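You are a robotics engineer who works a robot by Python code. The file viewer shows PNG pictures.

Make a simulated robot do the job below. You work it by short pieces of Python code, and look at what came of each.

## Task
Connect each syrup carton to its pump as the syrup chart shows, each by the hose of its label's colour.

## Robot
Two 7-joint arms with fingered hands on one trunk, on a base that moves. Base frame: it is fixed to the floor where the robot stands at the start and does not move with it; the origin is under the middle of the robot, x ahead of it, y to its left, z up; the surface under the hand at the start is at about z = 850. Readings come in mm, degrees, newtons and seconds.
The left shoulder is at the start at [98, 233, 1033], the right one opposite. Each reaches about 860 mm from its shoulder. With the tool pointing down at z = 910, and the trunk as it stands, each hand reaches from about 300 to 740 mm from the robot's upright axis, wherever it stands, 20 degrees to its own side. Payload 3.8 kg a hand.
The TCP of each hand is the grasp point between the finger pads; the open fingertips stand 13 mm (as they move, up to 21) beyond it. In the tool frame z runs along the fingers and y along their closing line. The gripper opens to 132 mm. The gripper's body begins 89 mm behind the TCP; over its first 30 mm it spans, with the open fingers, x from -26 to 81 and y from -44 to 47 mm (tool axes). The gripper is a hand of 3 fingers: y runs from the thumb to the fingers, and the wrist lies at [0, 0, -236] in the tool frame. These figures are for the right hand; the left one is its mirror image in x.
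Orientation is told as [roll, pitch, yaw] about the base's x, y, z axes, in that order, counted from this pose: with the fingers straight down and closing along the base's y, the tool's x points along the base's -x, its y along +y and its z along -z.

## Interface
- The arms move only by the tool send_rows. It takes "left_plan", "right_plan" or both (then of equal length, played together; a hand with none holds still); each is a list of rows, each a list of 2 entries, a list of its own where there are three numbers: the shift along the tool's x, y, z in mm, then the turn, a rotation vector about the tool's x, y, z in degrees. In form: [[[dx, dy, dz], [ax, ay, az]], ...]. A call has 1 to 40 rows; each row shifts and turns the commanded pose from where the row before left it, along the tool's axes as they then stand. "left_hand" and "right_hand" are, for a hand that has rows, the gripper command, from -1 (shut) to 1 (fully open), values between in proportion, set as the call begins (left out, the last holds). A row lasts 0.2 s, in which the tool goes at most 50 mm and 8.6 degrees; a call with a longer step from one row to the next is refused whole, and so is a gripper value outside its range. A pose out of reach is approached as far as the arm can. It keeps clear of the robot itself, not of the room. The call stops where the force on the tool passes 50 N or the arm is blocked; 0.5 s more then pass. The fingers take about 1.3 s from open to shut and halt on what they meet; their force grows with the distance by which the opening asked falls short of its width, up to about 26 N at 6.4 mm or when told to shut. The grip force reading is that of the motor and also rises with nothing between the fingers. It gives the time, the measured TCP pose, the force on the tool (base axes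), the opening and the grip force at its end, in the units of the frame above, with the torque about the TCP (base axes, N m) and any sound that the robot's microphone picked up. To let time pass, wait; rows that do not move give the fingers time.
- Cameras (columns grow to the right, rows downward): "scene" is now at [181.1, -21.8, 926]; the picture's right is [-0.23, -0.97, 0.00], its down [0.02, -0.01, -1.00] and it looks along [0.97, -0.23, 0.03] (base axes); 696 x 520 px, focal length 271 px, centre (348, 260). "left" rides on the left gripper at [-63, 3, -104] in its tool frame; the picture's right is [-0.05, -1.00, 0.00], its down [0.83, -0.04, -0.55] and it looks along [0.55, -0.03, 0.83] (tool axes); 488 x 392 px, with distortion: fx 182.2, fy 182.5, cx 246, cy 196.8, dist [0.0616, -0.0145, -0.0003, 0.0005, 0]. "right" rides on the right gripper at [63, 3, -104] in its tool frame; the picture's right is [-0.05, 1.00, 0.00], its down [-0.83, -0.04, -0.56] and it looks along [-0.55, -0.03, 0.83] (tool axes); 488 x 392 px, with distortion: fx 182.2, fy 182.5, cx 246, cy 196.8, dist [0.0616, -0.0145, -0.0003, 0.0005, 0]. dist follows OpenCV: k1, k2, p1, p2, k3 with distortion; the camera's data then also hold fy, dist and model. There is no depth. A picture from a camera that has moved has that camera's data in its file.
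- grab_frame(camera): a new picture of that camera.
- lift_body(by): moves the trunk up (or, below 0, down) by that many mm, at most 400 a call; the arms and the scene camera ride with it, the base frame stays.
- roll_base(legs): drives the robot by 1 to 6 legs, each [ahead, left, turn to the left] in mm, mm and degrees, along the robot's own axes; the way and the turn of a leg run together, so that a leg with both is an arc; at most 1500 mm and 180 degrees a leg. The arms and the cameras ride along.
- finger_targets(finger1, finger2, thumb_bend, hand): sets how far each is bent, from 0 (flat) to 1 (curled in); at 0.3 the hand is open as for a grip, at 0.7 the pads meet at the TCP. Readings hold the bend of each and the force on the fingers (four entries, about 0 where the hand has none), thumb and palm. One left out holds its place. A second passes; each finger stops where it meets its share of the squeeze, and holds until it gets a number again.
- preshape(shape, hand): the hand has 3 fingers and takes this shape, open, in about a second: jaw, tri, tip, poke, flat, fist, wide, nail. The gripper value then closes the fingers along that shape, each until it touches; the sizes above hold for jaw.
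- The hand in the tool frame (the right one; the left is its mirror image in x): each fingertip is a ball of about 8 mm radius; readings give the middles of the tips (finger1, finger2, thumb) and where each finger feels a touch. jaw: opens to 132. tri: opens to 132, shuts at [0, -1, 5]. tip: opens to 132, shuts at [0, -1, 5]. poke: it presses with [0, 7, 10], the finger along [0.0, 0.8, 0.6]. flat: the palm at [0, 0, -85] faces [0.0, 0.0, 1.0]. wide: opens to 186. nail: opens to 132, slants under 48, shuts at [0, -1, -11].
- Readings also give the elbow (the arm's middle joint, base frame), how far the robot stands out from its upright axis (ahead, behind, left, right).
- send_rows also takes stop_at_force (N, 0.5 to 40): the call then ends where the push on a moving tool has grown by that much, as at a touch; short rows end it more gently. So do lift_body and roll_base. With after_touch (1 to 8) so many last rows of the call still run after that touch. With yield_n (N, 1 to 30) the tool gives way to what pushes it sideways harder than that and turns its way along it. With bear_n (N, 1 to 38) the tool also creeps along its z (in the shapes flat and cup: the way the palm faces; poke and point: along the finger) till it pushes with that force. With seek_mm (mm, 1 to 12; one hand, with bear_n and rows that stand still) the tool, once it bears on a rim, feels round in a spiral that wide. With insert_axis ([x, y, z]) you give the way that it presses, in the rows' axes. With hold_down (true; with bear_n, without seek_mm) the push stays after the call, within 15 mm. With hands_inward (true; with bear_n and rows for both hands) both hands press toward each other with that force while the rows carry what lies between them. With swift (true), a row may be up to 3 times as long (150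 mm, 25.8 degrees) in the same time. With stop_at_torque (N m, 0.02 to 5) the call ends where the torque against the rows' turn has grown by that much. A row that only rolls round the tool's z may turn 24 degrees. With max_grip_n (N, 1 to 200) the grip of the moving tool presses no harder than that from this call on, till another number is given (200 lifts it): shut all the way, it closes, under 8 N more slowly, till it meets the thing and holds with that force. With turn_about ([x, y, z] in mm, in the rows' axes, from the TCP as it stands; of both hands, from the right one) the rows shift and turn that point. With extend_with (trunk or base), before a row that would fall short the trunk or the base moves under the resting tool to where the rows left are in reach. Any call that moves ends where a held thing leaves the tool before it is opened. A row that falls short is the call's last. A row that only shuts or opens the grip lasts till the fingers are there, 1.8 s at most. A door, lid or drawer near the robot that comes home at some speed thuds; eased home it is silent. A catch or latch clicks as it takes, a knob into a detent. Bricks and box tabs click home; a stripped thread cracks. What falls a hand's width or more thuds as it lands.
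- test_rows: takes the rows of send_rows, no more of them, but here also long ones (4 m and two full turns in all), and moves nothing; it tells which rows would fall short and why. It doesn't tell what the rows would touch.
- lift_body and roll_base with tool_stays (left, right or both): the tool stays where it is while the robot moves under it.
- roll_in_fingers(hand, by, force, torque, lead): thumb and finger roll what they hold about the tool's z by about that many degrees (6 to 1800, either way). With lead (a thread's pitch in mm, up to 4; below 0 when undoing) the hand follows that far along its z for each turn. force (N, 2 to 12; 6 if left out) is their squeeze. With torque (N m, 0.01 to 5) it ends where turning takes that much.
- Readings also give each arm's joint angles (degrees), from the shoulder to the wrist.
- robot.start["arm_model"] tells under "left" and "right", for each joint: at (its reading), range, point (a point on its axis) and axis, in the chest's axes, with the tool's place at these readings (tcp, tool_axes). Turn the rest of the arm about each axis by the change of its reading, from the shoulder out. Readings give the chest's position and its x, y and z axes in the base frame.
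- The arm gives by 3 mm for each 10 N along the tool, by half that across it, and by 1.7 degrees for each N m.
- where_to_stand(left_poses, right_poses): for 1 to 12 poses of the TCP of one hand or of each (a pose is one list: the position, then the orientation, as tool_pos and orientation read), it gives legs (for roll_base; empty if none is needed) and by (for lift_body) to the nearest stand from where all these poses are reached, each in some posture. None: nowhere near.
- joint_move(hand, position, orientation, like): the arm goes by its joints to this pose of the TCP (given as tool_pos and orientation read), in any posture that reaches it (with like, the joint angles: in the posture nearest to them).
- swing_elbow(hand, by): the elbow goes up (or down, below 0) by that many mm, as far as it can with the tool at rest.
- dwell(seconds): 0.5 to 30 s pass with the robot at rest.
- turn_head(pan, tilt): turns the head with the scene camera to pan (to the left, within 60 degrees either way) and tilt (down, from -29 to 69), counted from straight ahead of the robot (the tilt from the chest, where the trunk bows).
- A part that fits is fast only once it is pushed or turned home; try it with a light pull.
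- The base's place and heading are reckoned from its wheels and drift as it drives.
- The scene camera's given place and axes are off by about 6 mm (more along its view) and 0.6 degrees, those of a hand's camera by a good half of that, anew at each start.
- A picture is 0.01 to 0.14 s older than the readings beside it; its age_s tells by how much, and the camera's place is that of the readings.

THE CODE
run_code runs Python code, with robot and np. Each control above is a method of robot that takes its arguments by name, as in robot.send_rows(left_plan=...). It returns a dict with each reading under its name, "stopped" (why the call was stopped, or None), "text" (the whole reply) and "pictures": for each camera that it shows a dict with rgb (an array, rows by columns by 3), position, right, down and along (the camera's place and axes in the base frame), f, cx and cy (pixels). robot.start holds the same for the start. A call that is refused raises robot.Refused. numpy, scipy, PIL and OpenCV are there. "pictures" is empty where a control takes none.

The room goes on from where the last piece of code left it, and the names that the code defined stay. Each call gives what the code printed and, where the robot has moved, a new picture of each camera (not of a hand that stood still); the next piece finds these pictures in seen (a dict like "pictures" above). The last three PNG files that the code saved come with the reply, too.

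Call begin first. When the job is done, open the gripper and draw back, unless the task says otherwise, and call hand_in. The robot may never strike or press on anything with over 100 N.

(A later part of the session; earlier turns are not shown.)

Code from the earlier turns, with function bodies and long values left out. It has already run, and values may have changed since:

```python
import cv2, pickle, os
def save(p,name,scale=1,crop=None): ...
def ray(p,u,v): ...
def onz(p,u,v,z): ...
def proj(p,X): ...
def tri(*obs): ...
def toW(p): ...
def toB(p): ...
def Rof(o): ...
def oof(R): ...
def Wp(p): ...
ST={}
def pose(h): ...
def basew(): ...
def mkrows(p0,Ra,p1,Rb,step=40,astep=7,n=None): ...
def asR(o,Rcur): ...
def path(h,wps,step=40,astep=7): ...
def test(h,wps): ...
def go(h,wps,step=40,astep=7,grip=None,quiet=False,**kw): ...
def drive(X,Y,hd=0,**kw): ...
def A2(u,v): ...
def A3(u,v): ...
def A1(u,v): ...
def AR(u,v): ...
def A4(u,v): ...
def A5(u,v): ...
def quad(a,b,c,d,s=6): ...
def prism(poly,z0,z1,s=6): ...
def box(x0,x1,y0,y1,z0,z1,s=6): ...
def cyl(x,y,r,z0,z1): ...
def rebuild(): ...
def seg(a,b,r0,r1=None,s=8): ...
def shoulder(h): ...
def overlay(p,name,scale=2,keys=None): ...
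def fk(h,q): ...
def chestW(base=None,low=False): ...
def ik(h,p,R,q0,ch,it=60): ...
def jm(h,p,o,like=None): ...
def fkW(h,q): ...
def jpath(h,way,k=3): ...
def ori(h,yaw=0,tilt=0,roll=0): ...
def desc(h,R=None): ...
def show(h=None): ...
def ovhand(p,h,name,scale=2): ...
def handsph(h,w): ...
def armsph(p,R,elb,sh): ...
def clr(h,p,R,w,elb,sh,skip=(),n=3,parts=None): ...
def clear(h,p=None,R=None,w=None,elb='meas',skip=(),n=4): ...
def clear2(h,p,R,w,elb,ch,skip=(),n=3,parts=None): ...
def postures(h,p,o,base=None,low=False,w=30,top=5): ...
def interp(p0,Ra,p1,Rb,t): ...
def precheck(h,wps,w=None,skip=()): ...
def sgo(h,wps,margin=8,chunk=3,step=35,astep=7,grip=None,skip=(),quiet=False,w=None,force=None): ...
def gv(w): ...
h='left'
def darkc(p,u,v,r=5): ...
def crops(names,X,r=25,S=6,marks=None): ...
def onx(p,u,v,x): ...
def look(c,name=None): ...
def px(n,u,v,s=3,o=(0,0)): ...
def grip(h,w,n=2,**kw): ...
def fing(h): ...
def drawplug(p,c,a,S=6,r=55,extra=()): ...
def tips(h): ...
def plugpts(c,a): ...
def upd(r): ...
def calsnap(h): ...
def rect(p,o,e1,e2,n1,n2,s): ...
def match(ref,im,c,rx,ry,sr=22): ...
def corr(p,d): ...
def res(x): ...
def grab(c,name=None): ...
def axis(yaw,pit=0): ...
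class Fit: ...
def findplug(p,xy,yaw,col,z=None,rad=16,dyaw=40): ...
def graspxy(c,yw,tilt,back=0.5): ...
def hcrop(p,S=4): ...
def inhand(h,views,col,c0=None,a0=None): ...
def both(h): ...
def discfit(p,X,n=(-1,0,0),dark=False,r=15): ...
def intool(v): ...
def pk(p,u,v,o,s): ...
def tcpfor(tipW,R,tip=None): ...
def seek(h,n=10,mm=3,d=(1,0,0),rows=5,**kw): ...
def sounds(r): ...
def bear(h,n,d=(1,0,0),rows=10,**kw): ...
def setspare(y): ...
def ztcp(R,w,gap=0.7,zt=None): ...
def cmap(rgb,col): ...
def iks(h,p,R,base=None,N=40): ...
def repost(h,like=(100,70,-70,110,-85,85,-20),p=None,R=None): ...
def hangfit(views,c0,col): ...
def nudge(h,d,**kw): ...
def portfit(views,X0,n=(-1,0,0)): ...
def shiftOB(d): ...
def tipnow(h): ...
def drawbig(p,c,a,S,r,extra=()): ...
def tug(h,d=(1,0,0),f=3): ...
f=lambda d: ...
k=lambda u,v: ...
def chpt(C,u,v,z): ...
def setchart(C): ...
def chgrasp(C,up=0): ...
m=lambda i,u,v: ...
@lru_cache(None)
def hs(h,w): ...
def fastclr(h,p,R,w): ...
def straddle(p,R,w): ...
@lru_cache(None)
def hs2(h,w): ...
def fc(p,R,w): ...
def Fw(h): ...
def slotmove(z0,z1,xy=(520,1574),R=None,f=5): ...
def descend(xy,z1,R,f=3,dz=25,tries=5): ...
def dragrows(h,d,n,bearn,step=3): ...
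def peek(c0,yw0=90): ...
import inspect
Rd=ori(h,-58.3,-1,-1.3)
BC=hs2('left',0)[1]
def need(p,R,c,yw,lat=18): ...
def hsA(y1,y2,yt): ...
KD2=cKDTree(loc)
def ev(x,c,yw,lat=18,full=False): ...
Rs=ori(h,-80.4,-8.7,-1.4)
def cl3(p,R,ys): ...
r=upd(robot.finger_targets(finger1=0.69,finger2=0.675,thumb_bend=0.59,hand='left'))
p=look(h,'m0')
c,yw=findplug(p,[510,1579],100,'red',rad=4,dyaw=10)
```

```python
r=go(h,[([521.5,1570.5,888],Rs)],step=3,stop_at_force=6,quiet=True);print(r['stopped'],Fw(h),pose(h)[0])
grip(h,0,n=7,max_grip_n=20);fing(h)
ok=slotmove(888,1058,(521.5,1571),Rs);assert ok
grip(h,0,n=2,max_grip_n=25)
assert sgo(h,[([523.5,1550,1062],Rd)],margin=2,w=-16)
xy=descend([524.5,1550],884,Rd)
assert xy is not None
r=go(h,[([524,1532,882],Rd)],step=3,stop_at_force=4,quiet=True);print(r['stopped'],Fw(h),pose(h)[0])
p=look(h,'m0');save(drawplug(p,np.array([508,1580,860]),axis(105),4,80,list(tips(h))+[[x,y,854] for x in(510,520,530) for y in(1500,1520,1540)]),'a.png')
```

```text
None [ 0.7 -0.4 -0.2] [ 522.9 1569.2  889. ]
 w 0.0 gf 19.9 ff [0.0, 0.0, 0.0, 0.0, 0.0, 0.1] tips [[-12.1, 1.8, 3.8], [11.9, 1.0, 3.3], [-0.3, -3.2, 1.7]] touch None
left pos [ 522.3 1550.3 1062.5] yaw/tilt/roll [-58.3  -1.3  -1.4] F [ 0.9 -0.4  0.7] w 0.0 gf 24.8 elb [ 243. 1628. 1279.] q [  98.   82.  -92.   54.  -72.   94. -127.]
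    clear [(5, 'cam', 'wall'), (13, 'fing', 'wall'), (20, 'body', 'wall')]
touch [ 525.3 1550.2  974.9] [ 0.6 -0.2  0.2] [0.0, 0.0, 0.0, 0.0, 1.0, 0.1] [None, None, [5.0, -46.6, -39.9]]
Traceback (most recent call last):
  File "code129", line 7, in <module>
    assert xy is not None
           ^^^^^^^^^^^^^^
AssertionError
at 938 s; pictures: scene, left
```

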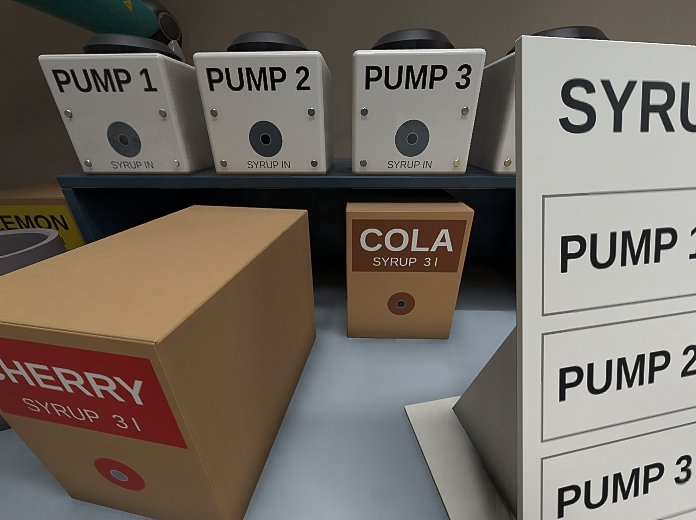

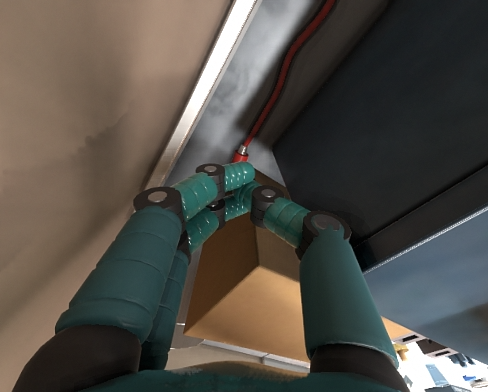

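```python
go(h,[([526,1550,976],Rd)],step=2,quiet=True)
xy=descend([526,1550],884,Rd)
assert xy is not None
r=go(h,[([524.5,1532,882],Rd)],step=3,stop_at_force=4,quiet=True);print(r['stopped'],Fw(h),pose(h)[0])
p=look(h,'m0');save(drawplug(p,np.array([508,1580,860]),axis(105),4,80,list(tips(h))+[[x,y,854] for x in(510,520,530) for y in(1500,1520,1540)]),'a.png')
```

```text
down [ 526.7 1549.8  882.5] [ 0.1 -0.  -0.6]
None [-0.1 -1.   0.3] [ 525.2 1531.2  881.1]
at 947 s; pictures: scene, left, a.png
```

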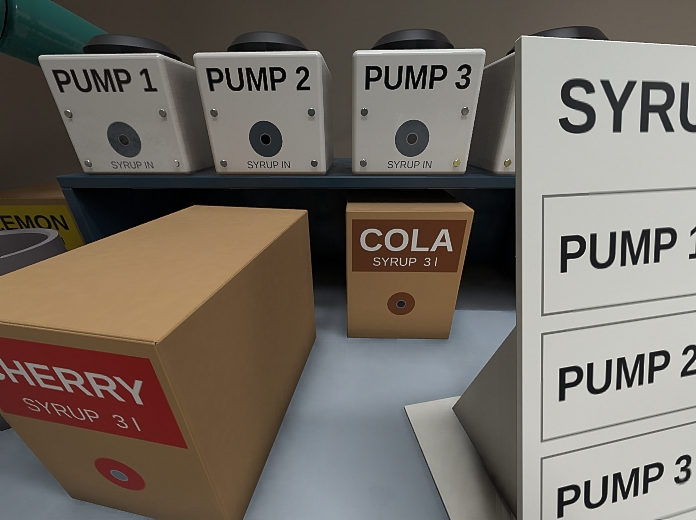

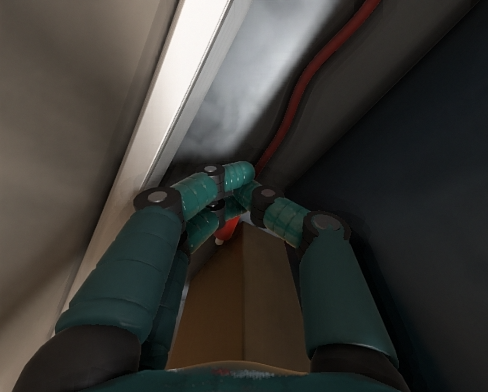

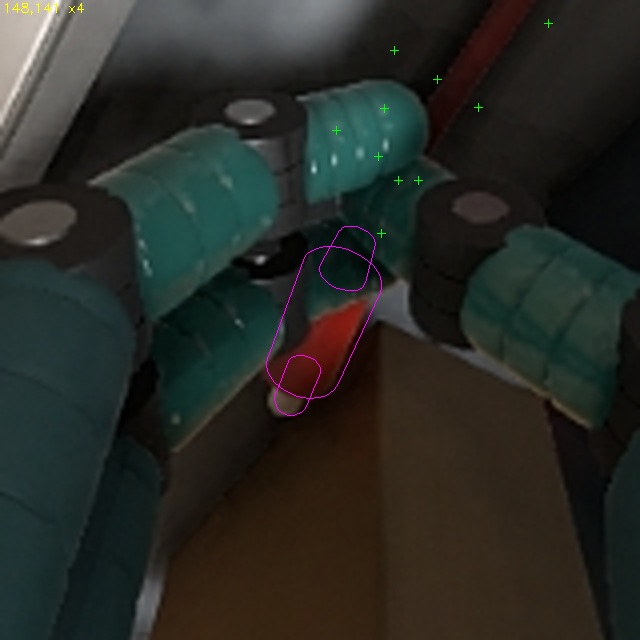

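```python
r=go(h,[([522,1521,876],Rd)],step=3,stop_at_force=4,quiet=True);print(r['stopped'],Fw(h),pose(h)[0]);fing(h)
r=go(h,[([521.5,1521,863],Rd)],step=2,stop_at_force=3,quiet=True);print(r['stopped'],Fw(h),pose(h)[0]);fing(h);print(tips(h))
p=look(h,'m0');c,yw=findplug(p,[508,1580],105,'red',rad=4,dyaw=10);i1=drawplug(p,c,axis(yw),5,50)
dragrows(h,[1,-14,0],4,4)
p=look(h,'m0');c,yw=findplug(p,[511,1566],103,'red',rad=8,dyaw=10);i2=drawplug(p,c,axis(yw),5,50);save(np.hstack([i1,i2]),'a.png')
```

```text
stopped in row 4 (left hand): the force on the tool changed by as much as was asked; the commanded pose now lies on the row's line, as far along as the tool got [ 4.3 -0.9 -2.5] [ 523.6 1526.8  880.5]
 w 0.0 gf 25.0 ff [0.0, 0.0, 0.1, 0.0, 3.8, 0.0] tips [[-11.9, 0.2, 2.9], [12.1, -0.5, 2.9], [-0.2, -2.1, 1.0]] touch [None, None, [5.8, -47.7, -40.7]]
stopped in row 6 (left hand): the force on the tool changed by as much as was asked; the commanded pose now lies on the row's line, as far along as the tool got [ 3.7 -0.9 -1. ] [ 524.4 1525.5  873.3]
 w 0.0 gf 24.8 ff [0.1, 0.1, 0.0, 0.0, 3.4, 0.1] tips [[-11.9, 0.2, 2.9], [12.1, -0.5, 2.9], [-0.2, -2.1, 1.0]] touch [None, None, [6.4, -47.3, -39.9]]
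[[ 530.8 1515.5  870.2]
 [ 517.5 1535.5  870.6]
 [ 522.7 1524.2  872.3]]
plug [ 503.3 1587.9  860. ] yaw 93.7 score 383
[ 523.7 1513.6  866.7] [0.8 2.2 4.1] None
 w 0.0 gf 25.2 ff [0.0, 0.0, 0.0, 0.1, 0.8, 0.1] tips [[-12.0, 0.3, 4.0], [11.9, -0.9, 3.4], [-0.3, -2.2, 2.6]] touch [None, None, [6.4, -47.4, -39.8]]
plug [ 501.3 1575.4  860. ] yaw 114.6 score 630
at 955 s; pictures: scene, left, a.png
```

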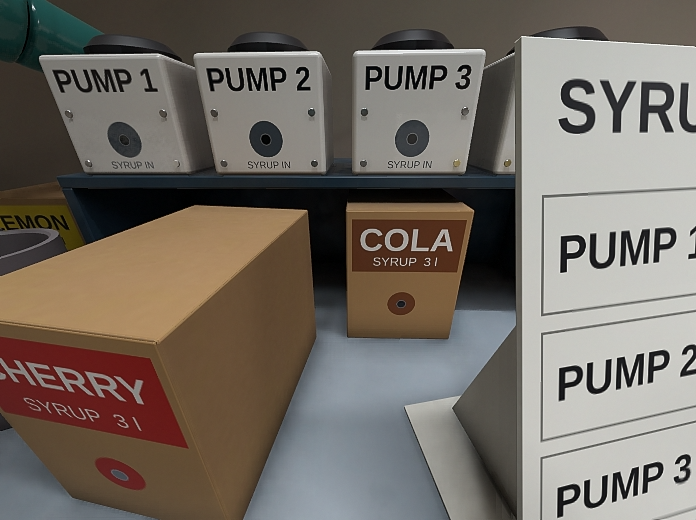

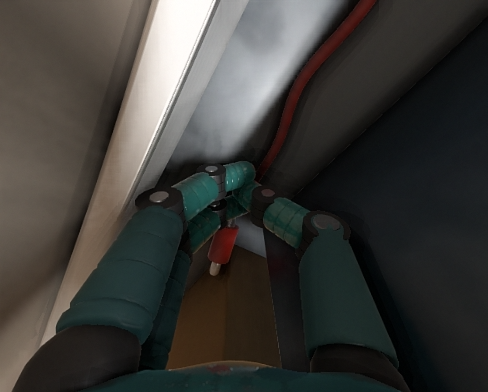

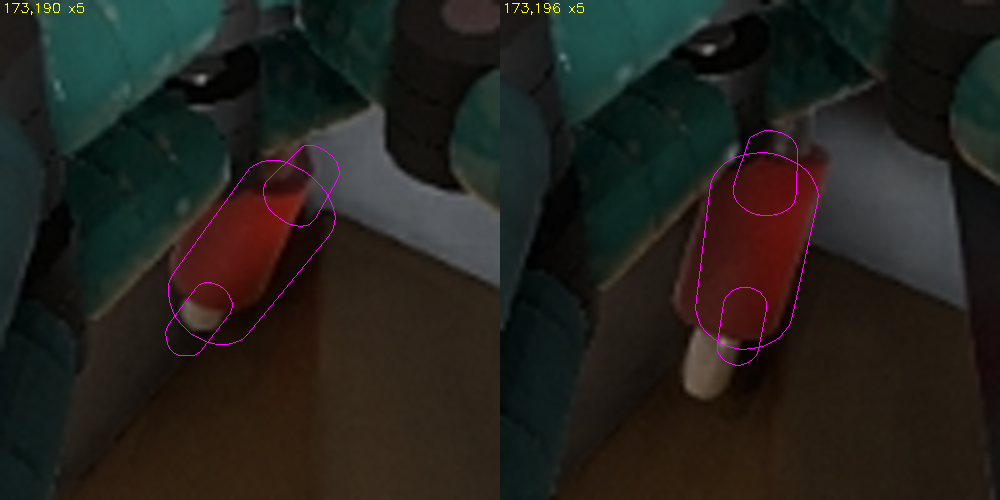

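```python
r=go(h,[([525,1513.5,884],Rd)],step=3,stop_at_force=6,quiet=True);print(r['stopped'])
r=go(h,[([525.5,1548,886],Rd)],step=4,stop_at_force=5,quiet=True);print(r['stopped'],pose(h)[0])
ok=slotmove(886,1055,(525.8,1548),Rd);print(ok)
if ok: c,yw=peek([511,1568],103)
```

```text
None
None [ 524.3 1548.   884.1]
True
plug [ 509.6 1565.8  860. ] yaw 104.7 score 143
at 973 s; pictures: scene, left, a.png
```

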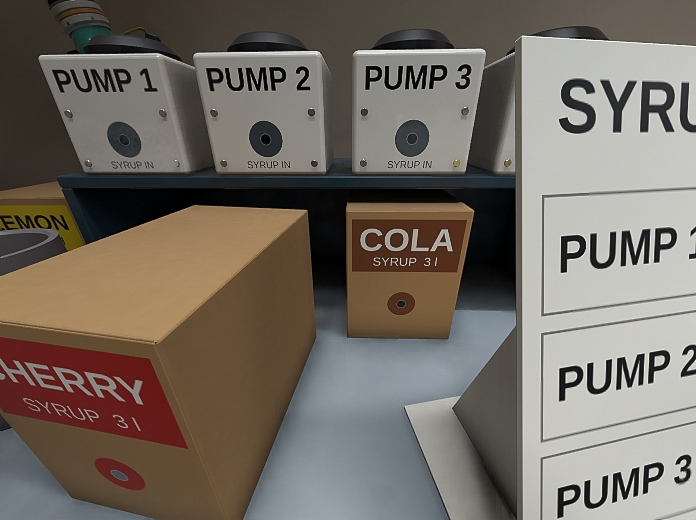

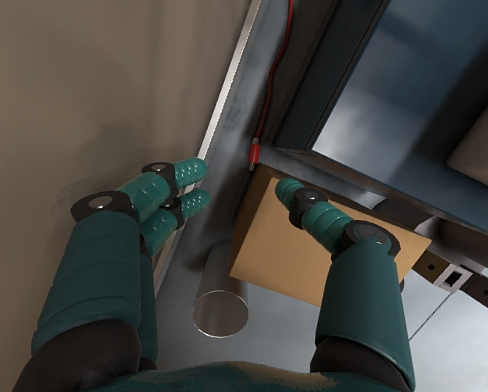

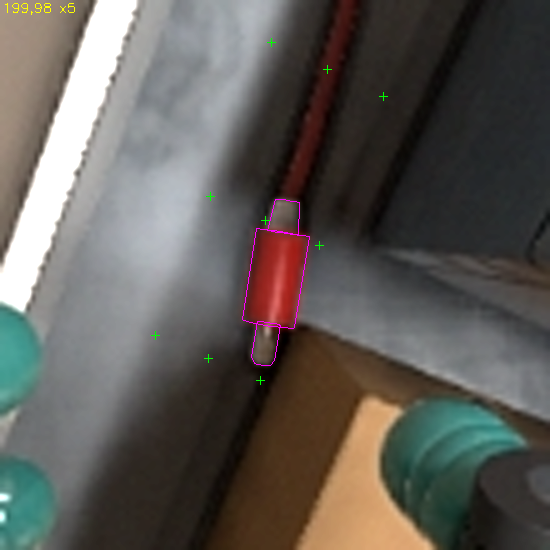

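```python
Rs=ori(h,-83.5,-6.8,-1.5)
print(cl3([521.7,1567,865],Rs,(10,10,-28)),cl3([521.7,1567,865],Rs,(13,13,-21)))
for z in (1020,1000,980,950,920,885): print(z,clear(h,[521.7,1567,z],Rs,w=-10,elb=None,n=3))
grip(h,0,n=7,max_grip_n=20)
assert sgo(h,[([521,1567,1062],Rs)],margin=2,w=-16)
xy=descend([521.5,1567],885,Rs)
assert xy is not None
for f1,f2,tb in((0.70,0.69,0.66),(0.69,0.675,0.62),(0.69,0.675,0.585)):
    r=upd(robot.finger_targets(finger1=f1,finger2=f2,thumb_bend=tb,hand='left'));fing(h);print(Fw(h),pose(h)[0])
    if max(ST['left_finger forces'])>6: break
p=look(h,'m0');print(tips(h));save(drawplug(p,np.array([509.6,1565.8,860]),axis(104.7),6,45,[[*t[:2],860] for t in tips(h)]),'a.png')
```

```text
[-0.2  2.4  1.2  1. ] [-1.4  1.2  1.9  1. ]
1020 [(15, 'fing', 'wall'), (17, 'body', 'wall'), (18, 'cam', 'pipe1')]
1000 [(9, 'fing', 'shelf'), (10, 'cam', 'pipe1'), (14, 'fing', 'lemon')]
980 [(4, 'fing', 'shelf'), (7, 'fing', 'lemon'), (12, 'cam', 'pipe1')]
950 [(4, 'fing', 'shelf'), (6, 'fing', 'lemon'), (15, 'fing', 'wall')]
920 [(3, 'body', 'shelf'), (4, 'fing', 'shelf'), (6, 'fing', 'lemon')]
885 [(1, 'body', 'lemon'), (3, 'body', 'shelf'), (4, 'fing', 'shelf')]
left pos [ 520.3 1566.8 1061.2] yaw/tilt/roll [-83.7  -6.9  -1.8] F [-0.5 -0.4  0.2] w 0.1 gf 19.8 elb [ 242. 1625. 1274.] q [  95.   81.  -88.   53.  -80.   97. -152.]
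    clear [(14, 'fing', 'wall'), (18, 'body', 'wall'), (25, 'fore', 'wall')]
touch [ 520.5 1565.3  912.3] [2.  0.7 0.6] [0.0, 0.0, 0.0, 0.0, 0.0, 2.0] None
touch [ 522.4 1566.1  885.2] [ 2.1  0.7 -0.7] [0.0, 0.0, 0.1, 0.0, 0.0, 2.1] None
down [ 522.9 1565.8  886.5] [ 0.7 -0.   0.2]
 w 10.8 gf 0.5 ff [0.0, 0.0, 0.0, 0.1, 0.0, 0.7] tips [[-11.9, 8.1, 4.6], [12.0, 10.5, 5.4], [-0.4, -15.0, 4.2]] touch None
[ 0.3 -0.  -0.9] [ 522.8 1566.2  886.7]
 w 19.1 gf 0.8 ff [0.0, 0.0, 0.1, 0.0, 0.1, 0.7] tips [[-12.4, 9.7, 5.1], [12.1, 13.1, 5.3], [0.0, -21.9, 4.0]] touch None
[0.5 0.7 0.4] [ 522.8 1566.1  886.6]
 w 25.1 gf 0.2 ff [0.0, 0.0, 0.1, 0.1, 0.2, 0.7] tips [[-12.4, 9.7, 5.1], [12.1, 13.1, 5.3], [0.4, -29.0, 3.5]] touch None
[0.9 0.1 0.5] [ 522.8 1566.2  886.6]
[[ 533.6 1555.5  879.9]
 [ 534.3 1580.1  882.5]
 [ 493.8 1563.6  883.8]]
at 998 s; pictures: scene, left, a.png
```

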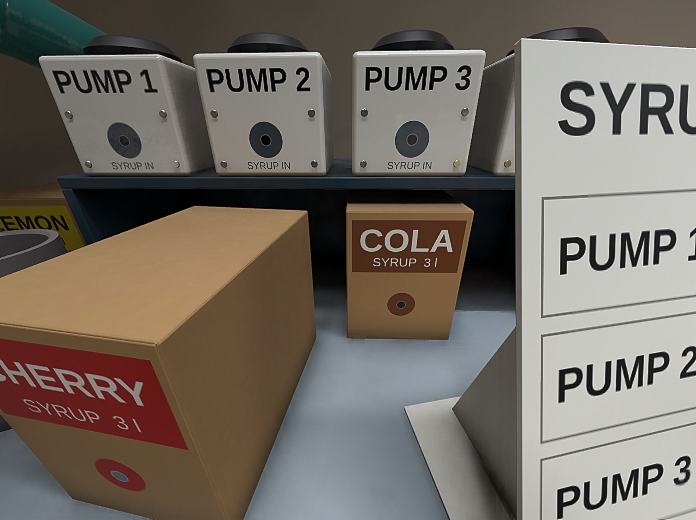

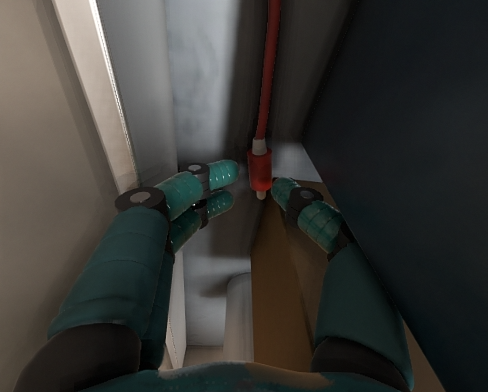

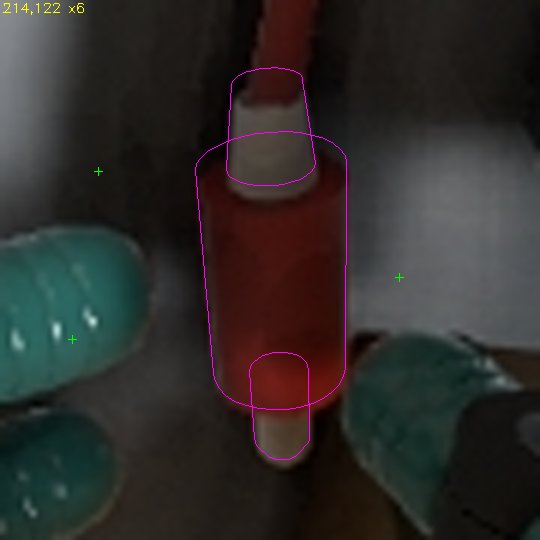

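```python
r=upd(robot.finger_targets(finger1=0.70,finger2=0.675,thumb_bend=0.565,hand='left'));fing(h)
r=go(h,[([522.3,1566.5,864.8],Rs)],step=2,stop_at_force=7,quiet=True);print(r['stopped'],Fw(h),pose(h)[0]);fing(h);print(tips(h))
p=look(h,'m0');save(drawplug(p,np.array([509.6,1567,860]),axis(104.7),6,50,list(tips(h))),'a.png')
```

```text
w 26.9 gf 0.7 ff [0.0, 0.0, 0.0, 0.0, 0.3, 0.6] tips [[-11.8, 7.8, 5.2], [12.1, 13.1, 5.3], [0.3, -32.4, 4.7]] touch None
None [-1.2  1.   2.5] [ 523.2 1565.6  865.5]
 w 26.9 gf 4.3 ff [2.7, 4.3, 0.0, 0.0, 0.2, 2.1] tips [[-11.8, 7.8, 5.2], [11.7, 12.2, 5.8], [0.3, -32.4, 4.7]] touch [[-16.2, 6.0, 13.9], [10.2, 51.3, -40.7], None]
[[ 532.1 1555.4  858.8]
 [ 533.8 1579.2  860.8]
 [ 490.8 1562.7  861.5]]
at 1002 s; pictures: scene, left, a.png
```

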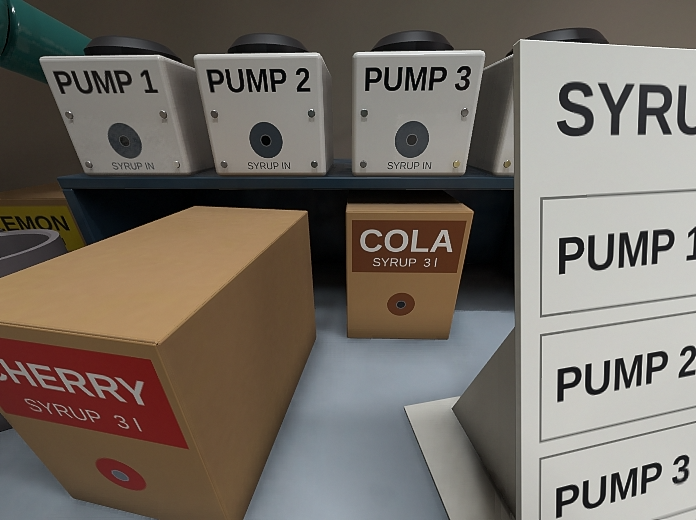

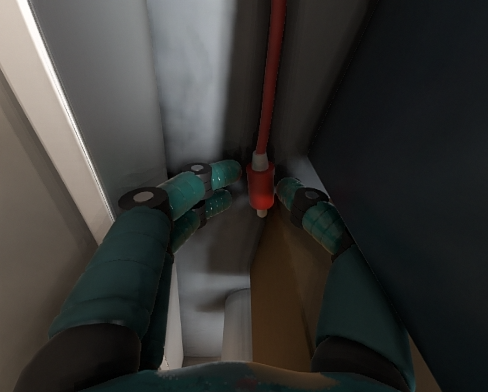

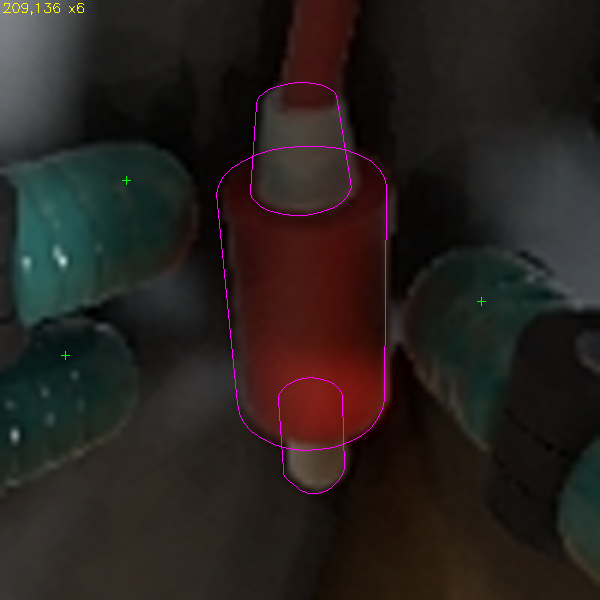

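```python
r=upd(robot.finger_targets(finger2=0.695,hand='left'));fing(h)
r=go(h,[([522.8,1566.5,866.2],Rs)],step=2,quiet=True,max_grip_n=5);print(r['stopped'],Fw(h),pose(h)[0]);fing(h)
for tb in (0.60,0.63,0.70):
    r=upd(robot.finger_targets(thumb_bend=tb,hand='left'));fing(h);print(Fw(h),pose(h)[0])
print(tips(h))
p=look(h,'m0');save(drawplug(p,np.array([514,1567,860]),axis(97),6,50,list(tips(h))),'a.png')
```

```text
w 27.2 gf 5.3 ff [7.2, 0.0, 0.1, 0.0, 0.5, 3.1] tips [[-11.1, 9.2, 5.3], [11.7, 8.6, 4.4], [0.3, -32.4, 4.7]] touch [[-12.4, 49.1, -41.3], None, [-10.1, -42.4, -71.8]]
stopped in row 1 (left hand): the held thing left the tool; the commanded pose is now the measured one [-1.6  0.8  2. ] [ 523.3 1568.5  865.7]
 w 25.9 gf 2.1 ff [3.2, 0.1, 0.0, 0.0, 0.0, 0.7] tips [[-12.3, 6.4, 4.7], [11.7, 8.6, 4.4], [0.3, -32.4, 4.7]] touch [[-13.1, 47.6, -40.7], None, None]
 w 18.2 gf 3.5 ff [5.6, 0.2, 0.1, 0.0, 1.4, 0.5] tips [[-12.3, 6.4, 4.7], [11.7, 8.6, 4.4], [-0.1, -23.8, 4.2]] touch [[-13.4, 47.9, -39.8], None, [-0.4, -16.7, 5.1]]
[-3.   0.5 -0.2] [ 523.2 1568.5  865.7]
 w 17.3 gf 5.5 ff [6.3, 0.6, 0.0, 0.0, 2.9, 0.6] tips [[-12.3, 6.4, 4.7], [12.5, 10.0, 5.0], [0.7, -23.2, 4.5]] touch [[-13.1, 48.1, -40.1], [12.4, 3.0, 7.4], [-0.8, -16.2, 5.6]]
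[-2.8  0.1  0.6] [ 522.8 1568.5  865.8]
 w 17.8 gf 4.2 ff [4.8, 0.3, 0.0, 0.0, 4.1, 0.5] tips [[-11.8, 8.6, 5.0], [11.6, 10.1, 4.4], [-0.3, -22.9, 6.4]] touch [[-13.0, 48.0, -41.2], None, [-2.6, -20.7, 10.1]]
[-3.4  0.4  1.9] [ 523.5 1566.1  866.1]
[[ 533.1 1556.1  859.5]
 [ 532.1 1579.2  862.8]
 [ 500.5 1564.   860.3]]
at 1008 s; pictures: scene, left, a.png
```

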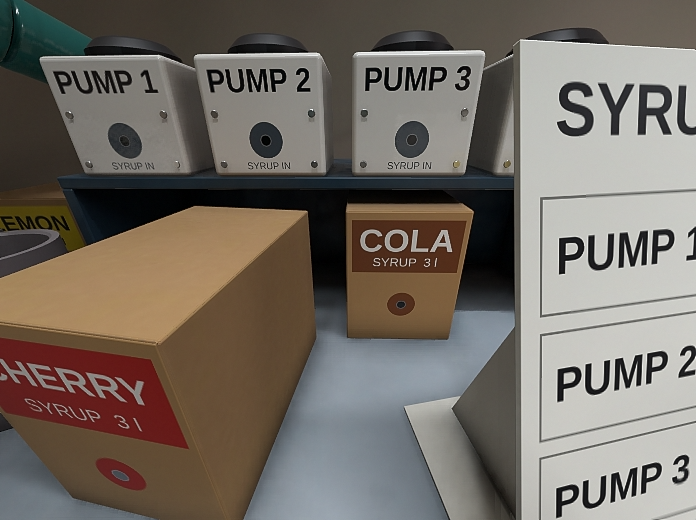

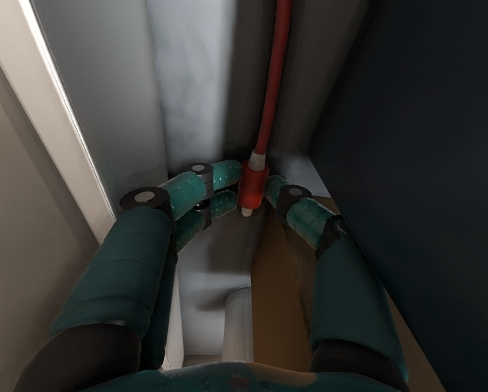

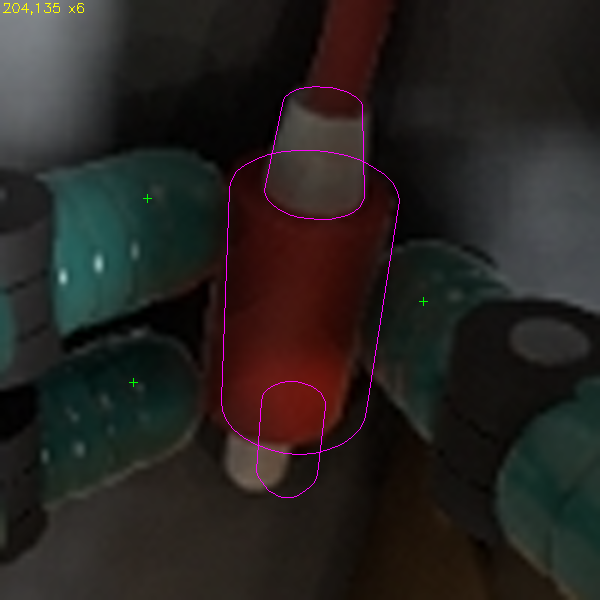

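```python
grip(h,0,n=8,max_grip_n=5);fing(h);print(Fw(h),pose(h)[0])
r=go(h,[([522.6,1566.3,872],Rs)],step=1.5,quiet=True);print(r['stopped'],Fw(h),pose(h)[0]);fing(h)
p=look(h,'m0');save(drawplug(p,np.array([516,1567,866]),axis(92),6,50,list(tips(h))),'a.png')
```

```text
w 10.0 gf 4.8 ff [11.6, 2.6, 0.1, 0.0, 7.9, 0.8] tips [[-11.8, 8.6, 5.0], [11.6, 10.1, 4.4], [-0.3, -20.9, 4.6]] touch [[-12.4, 2.2, 6.7], [11.9, 4.6, 6.8], [-1.1, -14.4, 5.0]]
[-3.7  0.6  0.9] [ 523.6 1566.1  865.9]
None [-2.3  0.7 -2.3] [ 522.4 1567.   869.8]
 w 10.1 gf 4.7 ff [8.0, 2.8, 0.0, 0.0, 7.2, 0.8] tips [[-11.8, 8.6, 5.0], [11.6, 10.1, 4.4], [-0.3, -20.9, 4.6]] touch [[-10.5, 3.3, 4.6], [11.7, 5.3, 7.2], [-0.2, -14.4, 5.0]]
at 1012 s; pictures: scene, left, a.png
```

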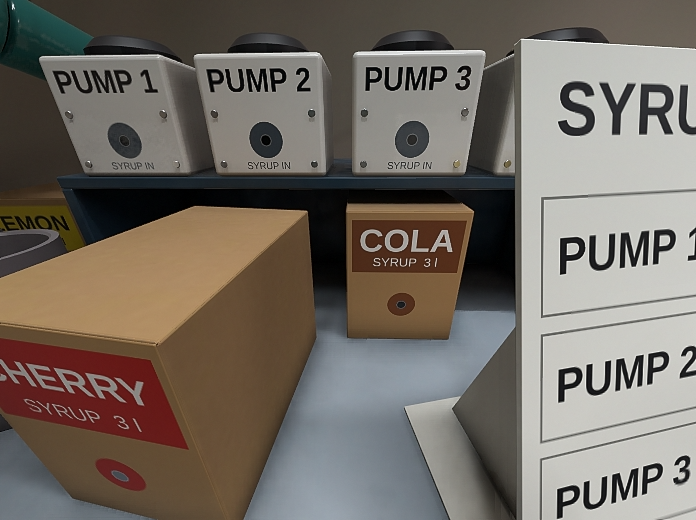

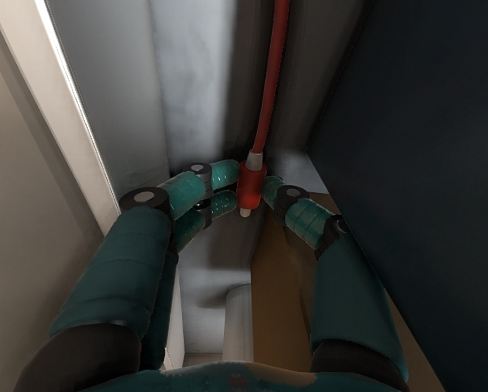

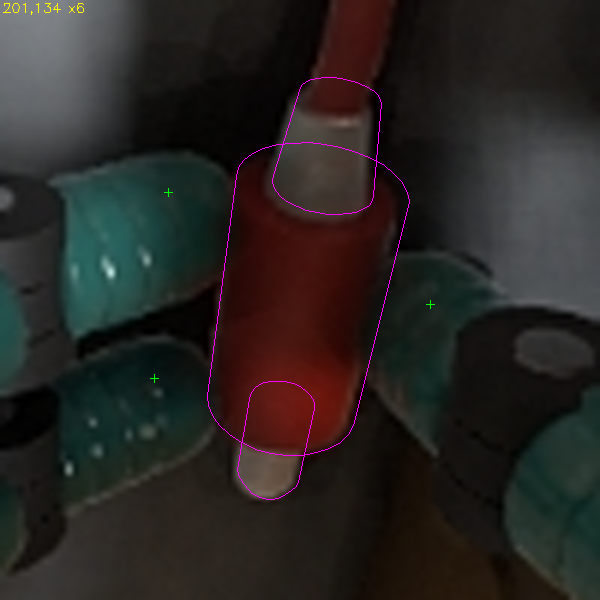

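```python
for z in (885,920,970,1020,1065):
    r=go(h,[([522.6,1566.5,z],Rs)],step=5,stop_at_force=7,quiet=True);print(r['stopped'],Fw(h),pose(h)[0]);fing(h)
    if r['stopped']: break
p=look(h,'m0');save(hcrop(p,h) if False else drawplug(p,pose(h)[0]+np.array([-6,0,-5]),axis(92),6,50,list(tips(h))),'a.png')
```

```text
None [-0.2 -0.  -0.3] [ 523.3 1568.2  886.7]
 w 10.1 gf 4.8 ff [3.9, 3.1, 0.1, 0.1, 7.1, 0.1] tips [[-12.3, 9.1, 5.3], [11.6, 10.1, 4.4], [-0.5, -20.0, 4.9]] touch [[-11.1, 2.7, 5.3], [12.2, 4.6, 7.2], [-1.0, -14.3, 5.1]]
None [-0.4  0.1 -0.4] [ 521.7 1565.7  919.3]
 w 10.1 gf 5.0 ff [4.0, 3.1, 0.1, 0.0, 7.7, 0.0] tips [[-12.3, 9.1, 5.3], [11.6, 10.1, 4.4], [-0.5, -20.0, 4.9]] touch [[-11.5, 2.9, 4.3], [12.3, 5.2, 7.3], [-0.7, -14.1, 5.4]]
None [0.7 0.2 0.5] [ 525.4 1565.6  970.7]
 w 10.1 gf 4.8 ff [3.9, 3.0, 0.0, 0.1, 7.3, 0.0] tips [[-12.3, 9.1, 5.3], [11.6, 10.1, 4.4], [-0.5, -20.0, 4.9]] touch [[-10.6, 3.2, 5.4], [12.2, 4.0, 7.7], [-1.2, -14.1, 6.5]]
None [-0.3  1.2 -0.5] [ 522.3 1565.4 1021. ]
 w 10.1 gf 4.8 ff [3.8, 3.2, 0.0, 0.0, 7.2, 0.0] tips [[-12.3, 9.1, 5.3], [11.6, 10.1, 4.4], [-0.5, -20.0, 4.9]] touch [[-11.2, 3.0, 5.2], [12.3, 5.0, 6.8], [-0.9, -14.6, 5.7]]
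None [-0.5 -0.6  0.1] [ 521.6 1567.9 1064.1]
 w 10.1 gf 4.7 ff [3.9, 3.2, 0.0, 0.0, 7.2, 0.1] tips [[-12.3, 9.1, 5.3], [11.6, 10.1, 4.4], [-0.5, -20.0, 4.9]] touch [[-11.6, 3.0, 5.1], [11.7, 5.0, 7.1], [-1.3, -13.6, 6.3]]
at 1023 s; pictures: scene, left, a.png
```

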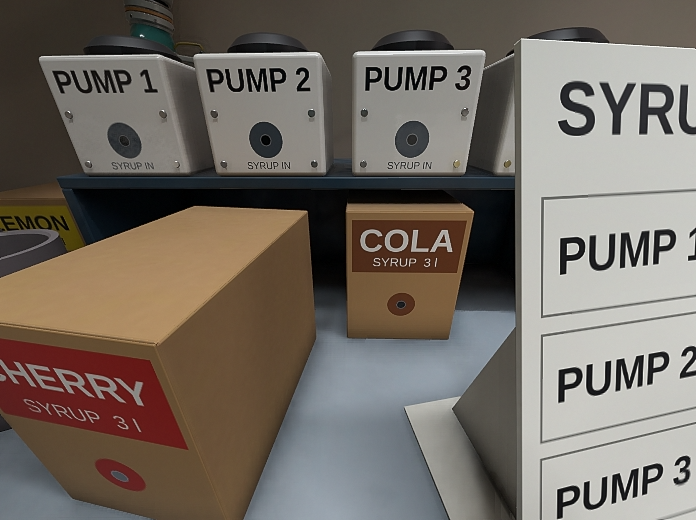

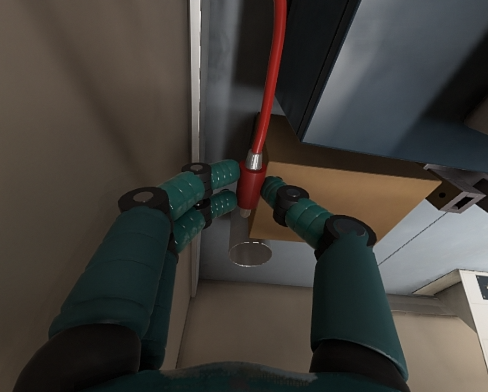

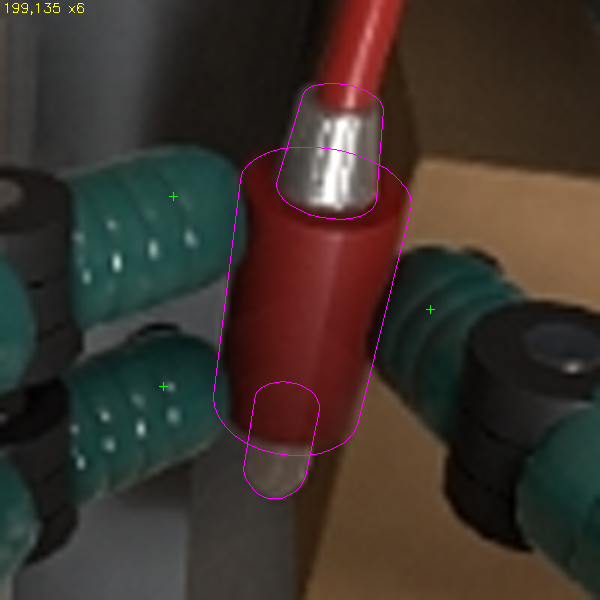

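```python
print(shoulder('left'),shoulder('right'),basew())
print([j['range'] for j in robot.start['arm_model']['left']['joints']] if 'joints' in robot.start['arm_model']['left'] else robot.start['arm_model']['left'])
```

```text
[ -48.5 1492.8 1207.6] [-282.4 1089.7 1207.6] [-184.6 1293.6  -30.2]
{'at': [127.68, 77.33, -57.83, 105.08, -65.45, 112.82, -25.77], 'range': [[-66.0, 170.0], [-23.0, 147.0], [-147.0, 147.0], [2.0, 144.0], [-164.0, 164.0], [-115.0, 115.0], [-172.0, 172.0]], 'point': [[20.0, 173.9, 0.0], [36.1, 233.2, 31.4], [74.3, 304.6, 84.3], [170.7, 451.8, 228.6], [197.7, 388.9, 301.1], [226.9, 221.1, 410.4], [255.1, 221.0, 363.2]], 'axis': [[0.0, -0.9553, -0.2955], [-0.6112, -0.2339, 0.7561], [-0.394, -0.7387, -0.547], [0.8829, -0.1386, -0.4487], [-0.1444, 0.8291, -0.5401], [0.7733, 0.4351, 0.4612], [-0.5131, 0.002, 0.8583]], 'slides': [False, False, False, False, False, False, False], 'tcp': [348.2, 220.6, 207.6], 'tool_axes': [[-0.8583, -0.0004, -0.5131], [0.0007, 1.0, -0.0019], [0.5131, -0.002, -0.8583]]}
at 1023 s; pictures: none, as the robot has not moved
```

```python
W=[([505,1595,1150],ori(h,-83,-7,15)),([500,1605,1300],ori(h,-83,-7,40)),([495,1610,1450],ori(h,-80,-7,62)),([480,1612,1570],ori(h,-78,-7,78))]
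print(precheck(h,W,10));test(h,W)
ok=sgo(h,W[:2],margin=3,w=10,force=4,step=25,astep=5);fing(h)
```

```text
([((18, 'fing', 'wall'), [103.0, 97.0, -83.0, 77.0, -90.0, 96.0, -141.0]), ((45, 'fing', 'wall'), [115.0, 103.0, -75.0, 88.0, -106.0, 98.0, -137.0]), ((63, 'fing', 'wall'), [126.0, 99.0, -68.0, 87.0, -124.0, 99.0, -140.0]), ((77, 'fing', 'wall'), [134.0, 92.0, -66.0, 80.0, -138.0, 96.0, -145.0])], 0)
every row is in reach
left fingertips at the last pose, as now bent (base frame): [[1994.0, 297.0, 1577.0], [2013.0, 312.0, 1578.0], [2000.0, 310.0, 1549.0]]
ABORT stopped in row 2 (left hand): the held thing left the tool; the commanded pose is now the measured one 4.548516887513034 0.5264875830763112 []
left pos [ 502.3 1602.1 1245.5] yaw/tilt/roll [-83.2  -7.4  31.3] F [-0.1  0.  -0.5] w 0.1 gf 0.2 elb [ 167. 1712. 1315.] q [ 108.  102.  -74.   86. -101.   97. -138.]
    clear [(57, 'fing', 'wall'), (100, 'body', 'wall'), (109, 'cam', 'wall')]
STOPPED stopped in row 2 (left hand): the held thing left the tool; the commanded pose is now the measured one
 w 0.1 gf 0.2 ff [0.0, 0.1, 0.1, 0.0, 0.1, 0.0] tips [[-12.3, 4.1, 5.0], [12.2, 5.1, 5.0], [0.0, -10.0, 3.7]] touch None
at 1033 s; pictures: scene, right, left
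```

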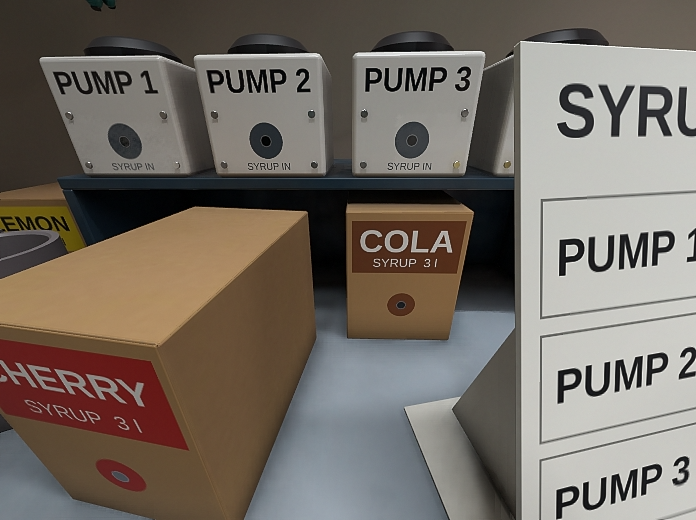

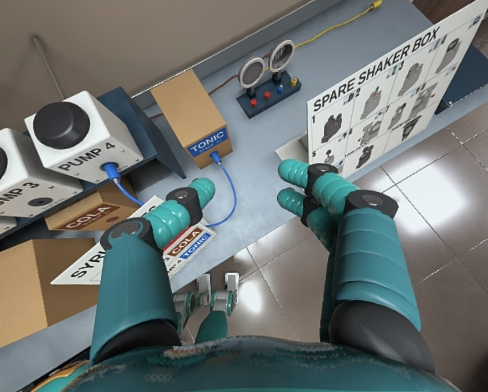

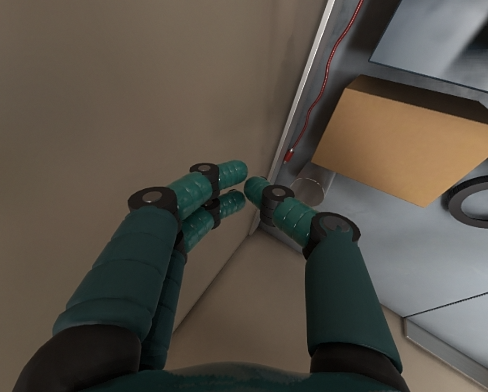

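```python
sounds(r)
assert sgo(h,[([505,1680,1130],ori(h,-75,10,5))],margin=3,grip=gv(60),w=60)
p=look(h,'m1');save(cv2.resize(np.clip(p['rgb']*1.3,0,255).astype(np.uint8),None,fx=2,fy=2,interpolation=cv2.INTER_CUBIC),'a.png')
```

```text
[]
left pos [ 503.9 1678.9 1129.5] yaw/tilt/roll [-75.1   9.7   4.9] F [ 1.8 -0.6  0. ] w 60.4 gf 0.1 elb [ 182. 1708. 1289.] q [  93.   99.  -80.   53.  -72.   95. -160.]
    clear [(26, 'fing', 'wall'), (54, 'body', 'wall'), (60, 'cam', 'wall')]
at 1036 s; pictures: scene, left, a.png
```

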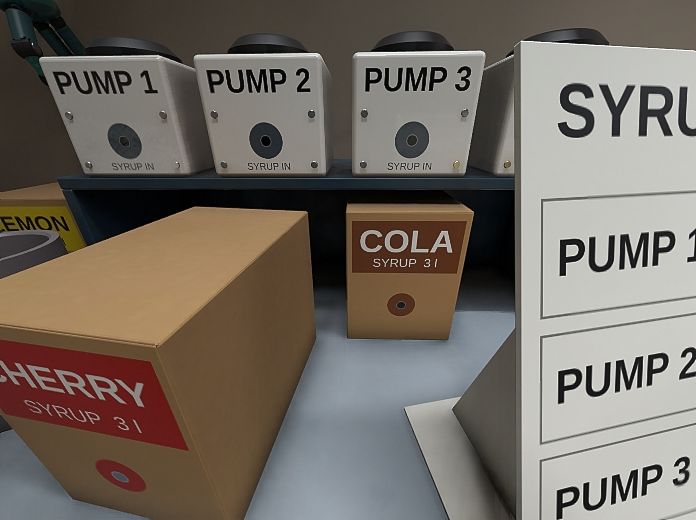

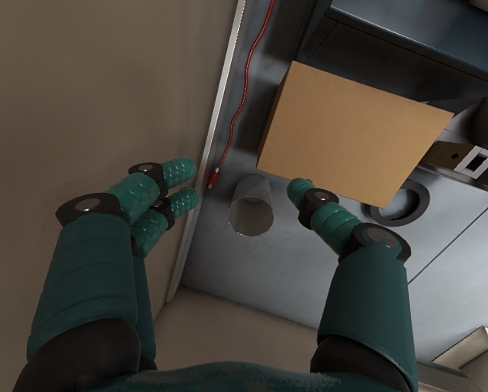

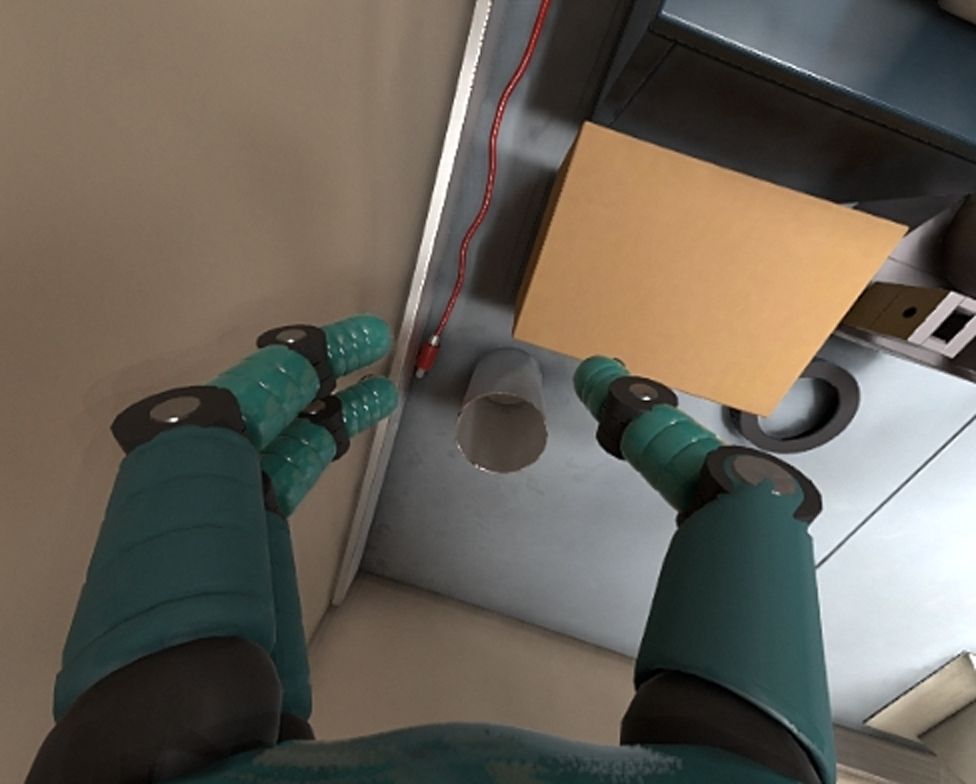

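```python
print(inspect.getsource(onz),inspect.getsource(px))
def oz(p,u,v,z,S=1): return np.round(onz(p,(u+.5)/S-.5,(v+.5)/S-.5,z),1)
c0=oz(p,427,357,860,2);print(c0)
c,yw=findplug(p,c0[:2],85,'red')
for u,v in((437,335),(455,295),(464,245),(487,200),(495,130),(520,70),(545,0)): print('cable',oz(p,u,v,854,2))
for u,v in((457,430),(548,432),(503,393),(503,471)): print('cup rim',oz(p,u,v,972,2))
for u,v in((503,349),(470,375),(540,372)): print('cup foot',oz(p,u,v,851,2))
for u,v in((362,572),(630,660)): print('side wall',oz(p,u,v,851,2))
for u,v in((585,123),(513,337),(768,416),(907,229)): print('lemon',oz(p,u,v,1002,2))
for u,v in((492,0),(440,200),(400,400),(345,598)): print('lip',oz(p,u,v,908,2))
save(drawplug(p,c,axis(yw),6,50),'a.png')
```

```text
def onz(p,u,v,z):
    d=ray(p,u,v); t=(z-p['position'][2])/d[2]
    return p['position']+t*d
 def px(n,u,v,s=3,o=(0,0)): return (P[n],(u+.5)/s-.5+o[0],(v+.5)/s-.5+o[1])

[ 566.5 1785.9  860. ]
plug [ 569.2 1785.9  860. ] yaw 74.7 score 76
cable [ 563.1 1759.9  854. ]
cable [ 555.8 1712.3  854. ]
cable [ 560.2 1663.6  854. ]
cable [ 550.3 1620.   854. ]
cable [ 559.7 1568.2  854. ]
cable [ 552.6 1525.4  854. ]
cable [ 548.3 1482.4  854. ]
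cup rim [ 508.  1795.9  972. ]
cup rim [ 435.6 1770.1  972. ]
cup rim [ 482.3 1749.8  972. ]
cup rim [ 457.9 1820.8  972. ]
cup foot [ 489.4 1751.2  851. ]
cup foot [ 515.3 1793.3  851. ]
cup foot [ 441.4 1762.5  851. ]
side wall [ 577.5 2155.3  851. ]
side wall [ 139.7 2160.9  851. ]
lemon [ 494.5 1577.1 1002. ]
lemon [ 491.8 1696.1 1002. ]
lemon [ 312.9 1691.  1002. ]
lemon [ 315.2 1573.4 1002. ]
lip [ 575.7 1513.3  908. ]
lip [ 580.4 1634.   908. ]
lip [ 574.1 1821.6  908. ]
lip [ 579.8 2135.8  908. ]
at 1036 s; pictures: a.png
```

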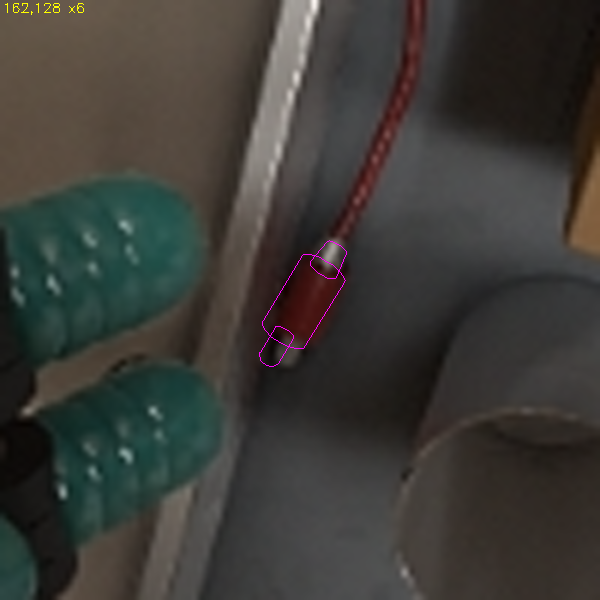

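```python
print(ST['text'] if 'text' in ST else ST.keys())
assert sgo(h,[([380,1680,1200],ori(h,-40,10,0)),([60,1650,1300],ori(h,0,-5,0))],margin=8,w=60)
p=look(h,'m2');save(cv2.resize(p['rgb'],None,fx=2,fy=2,interpolation=cv2.INTER_CUBIC),'a.png')
```

```text
dict_keys(['stopped', 'time_s', 'left_tool_pos', 'left_orientation', 'left_wrist_force', 'left_mean force', 'left_moment', 'left_grip_width', 'left_finger_force', 'left_shape', 'left_bend', 'left_finger forces', 'left_fingertips', 'left_joint angles', 'left_elbow', 'right_tool_pos', 'right_orientation', 'right_wrist_force', 'right_mean force', 'right_moment', 'right_grip_width', 'right_finger_force', 'right_shape', 'right_bend', 'right_finger forces', 'right_fingertips', 'right_joint angles', 'right_elbow', 'trunk travel left (down, up)', 'robot x, y, heading', 'stands out', 'chest position', 'chest axes', 'head pan, tilt', "right joints allow a turn about the tool's z of", "left joints allow a turn about the tool's z of", 'taken', 'left hand out of reach, approached as far as the arm can', 'stopped in row 23 (left hand)', 'heard', 'stopped in row 3 (left hand)', 'cut short', 'right hand out of reach, approached as far as the arm can', 'the right hand was carried 55.0 mm aside', 'stopped in row 11 (left hand)', 'stopped in row 5 (left hand)', 'the left tool went since the first touch', 'stopped in row 8 (left hand)', 'stopped in row 10 (left hand)', 'stopped in row 6 (right hand)', 'the right tool went since the first touch', 'stopped in row 21 (left hand)', 'stopped in row 6 (left hand)', 'stopped in row 7 (left hand)', 'stopped in row 12 (left hand)', 'stopped in row 9 (left hand)', 'stopped in row 2 (left hand)', 'stopped in row 4 (left hand)', 'stopped in row 1 (left hand)'])
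ABORT None 34.98788093900276 4.0461904899555625 ['left hand out of reach, approached as far as the arm can: row 2 (row 2: joint 2, 6 at its end (1 is at the shoulder); short by 6.0 mm and 1.0 degrees)']
left pos [ 173.7 1660.5 1264.6] yaw/tilt/roll [-13.9  -0.1  -1.3] F [-0.1 -0.7 -0.8] w 60.4 gf 0.0 elb [ -59. 1775. 1352.] q [ 77. 146. -43. 108. -46. 116. -73.]
    clear [(203, 'fing', 'pump1'), (208, 'upper', 'cherry'), (237, 'upper', 'cast')]
Traceback (most recent call last):
  File "code142", line 2, in <module>
    assert sgo(h,[([380,1680,1200],ori(h,-40,10,0)),([60,1650,1300],ori(h,0,-5,0))],margin=8,w=60)
           ~~~^^^^^^^^^^^^^^^^^^^^^^^^^^^^^^^^^^^^^^^^^^^^^^^^^^^^^^^^^^^^^^^^^^^^^^^^^^^^^^^^^^^^
AssertionError
at 1041 s; pictures: scene, left
```

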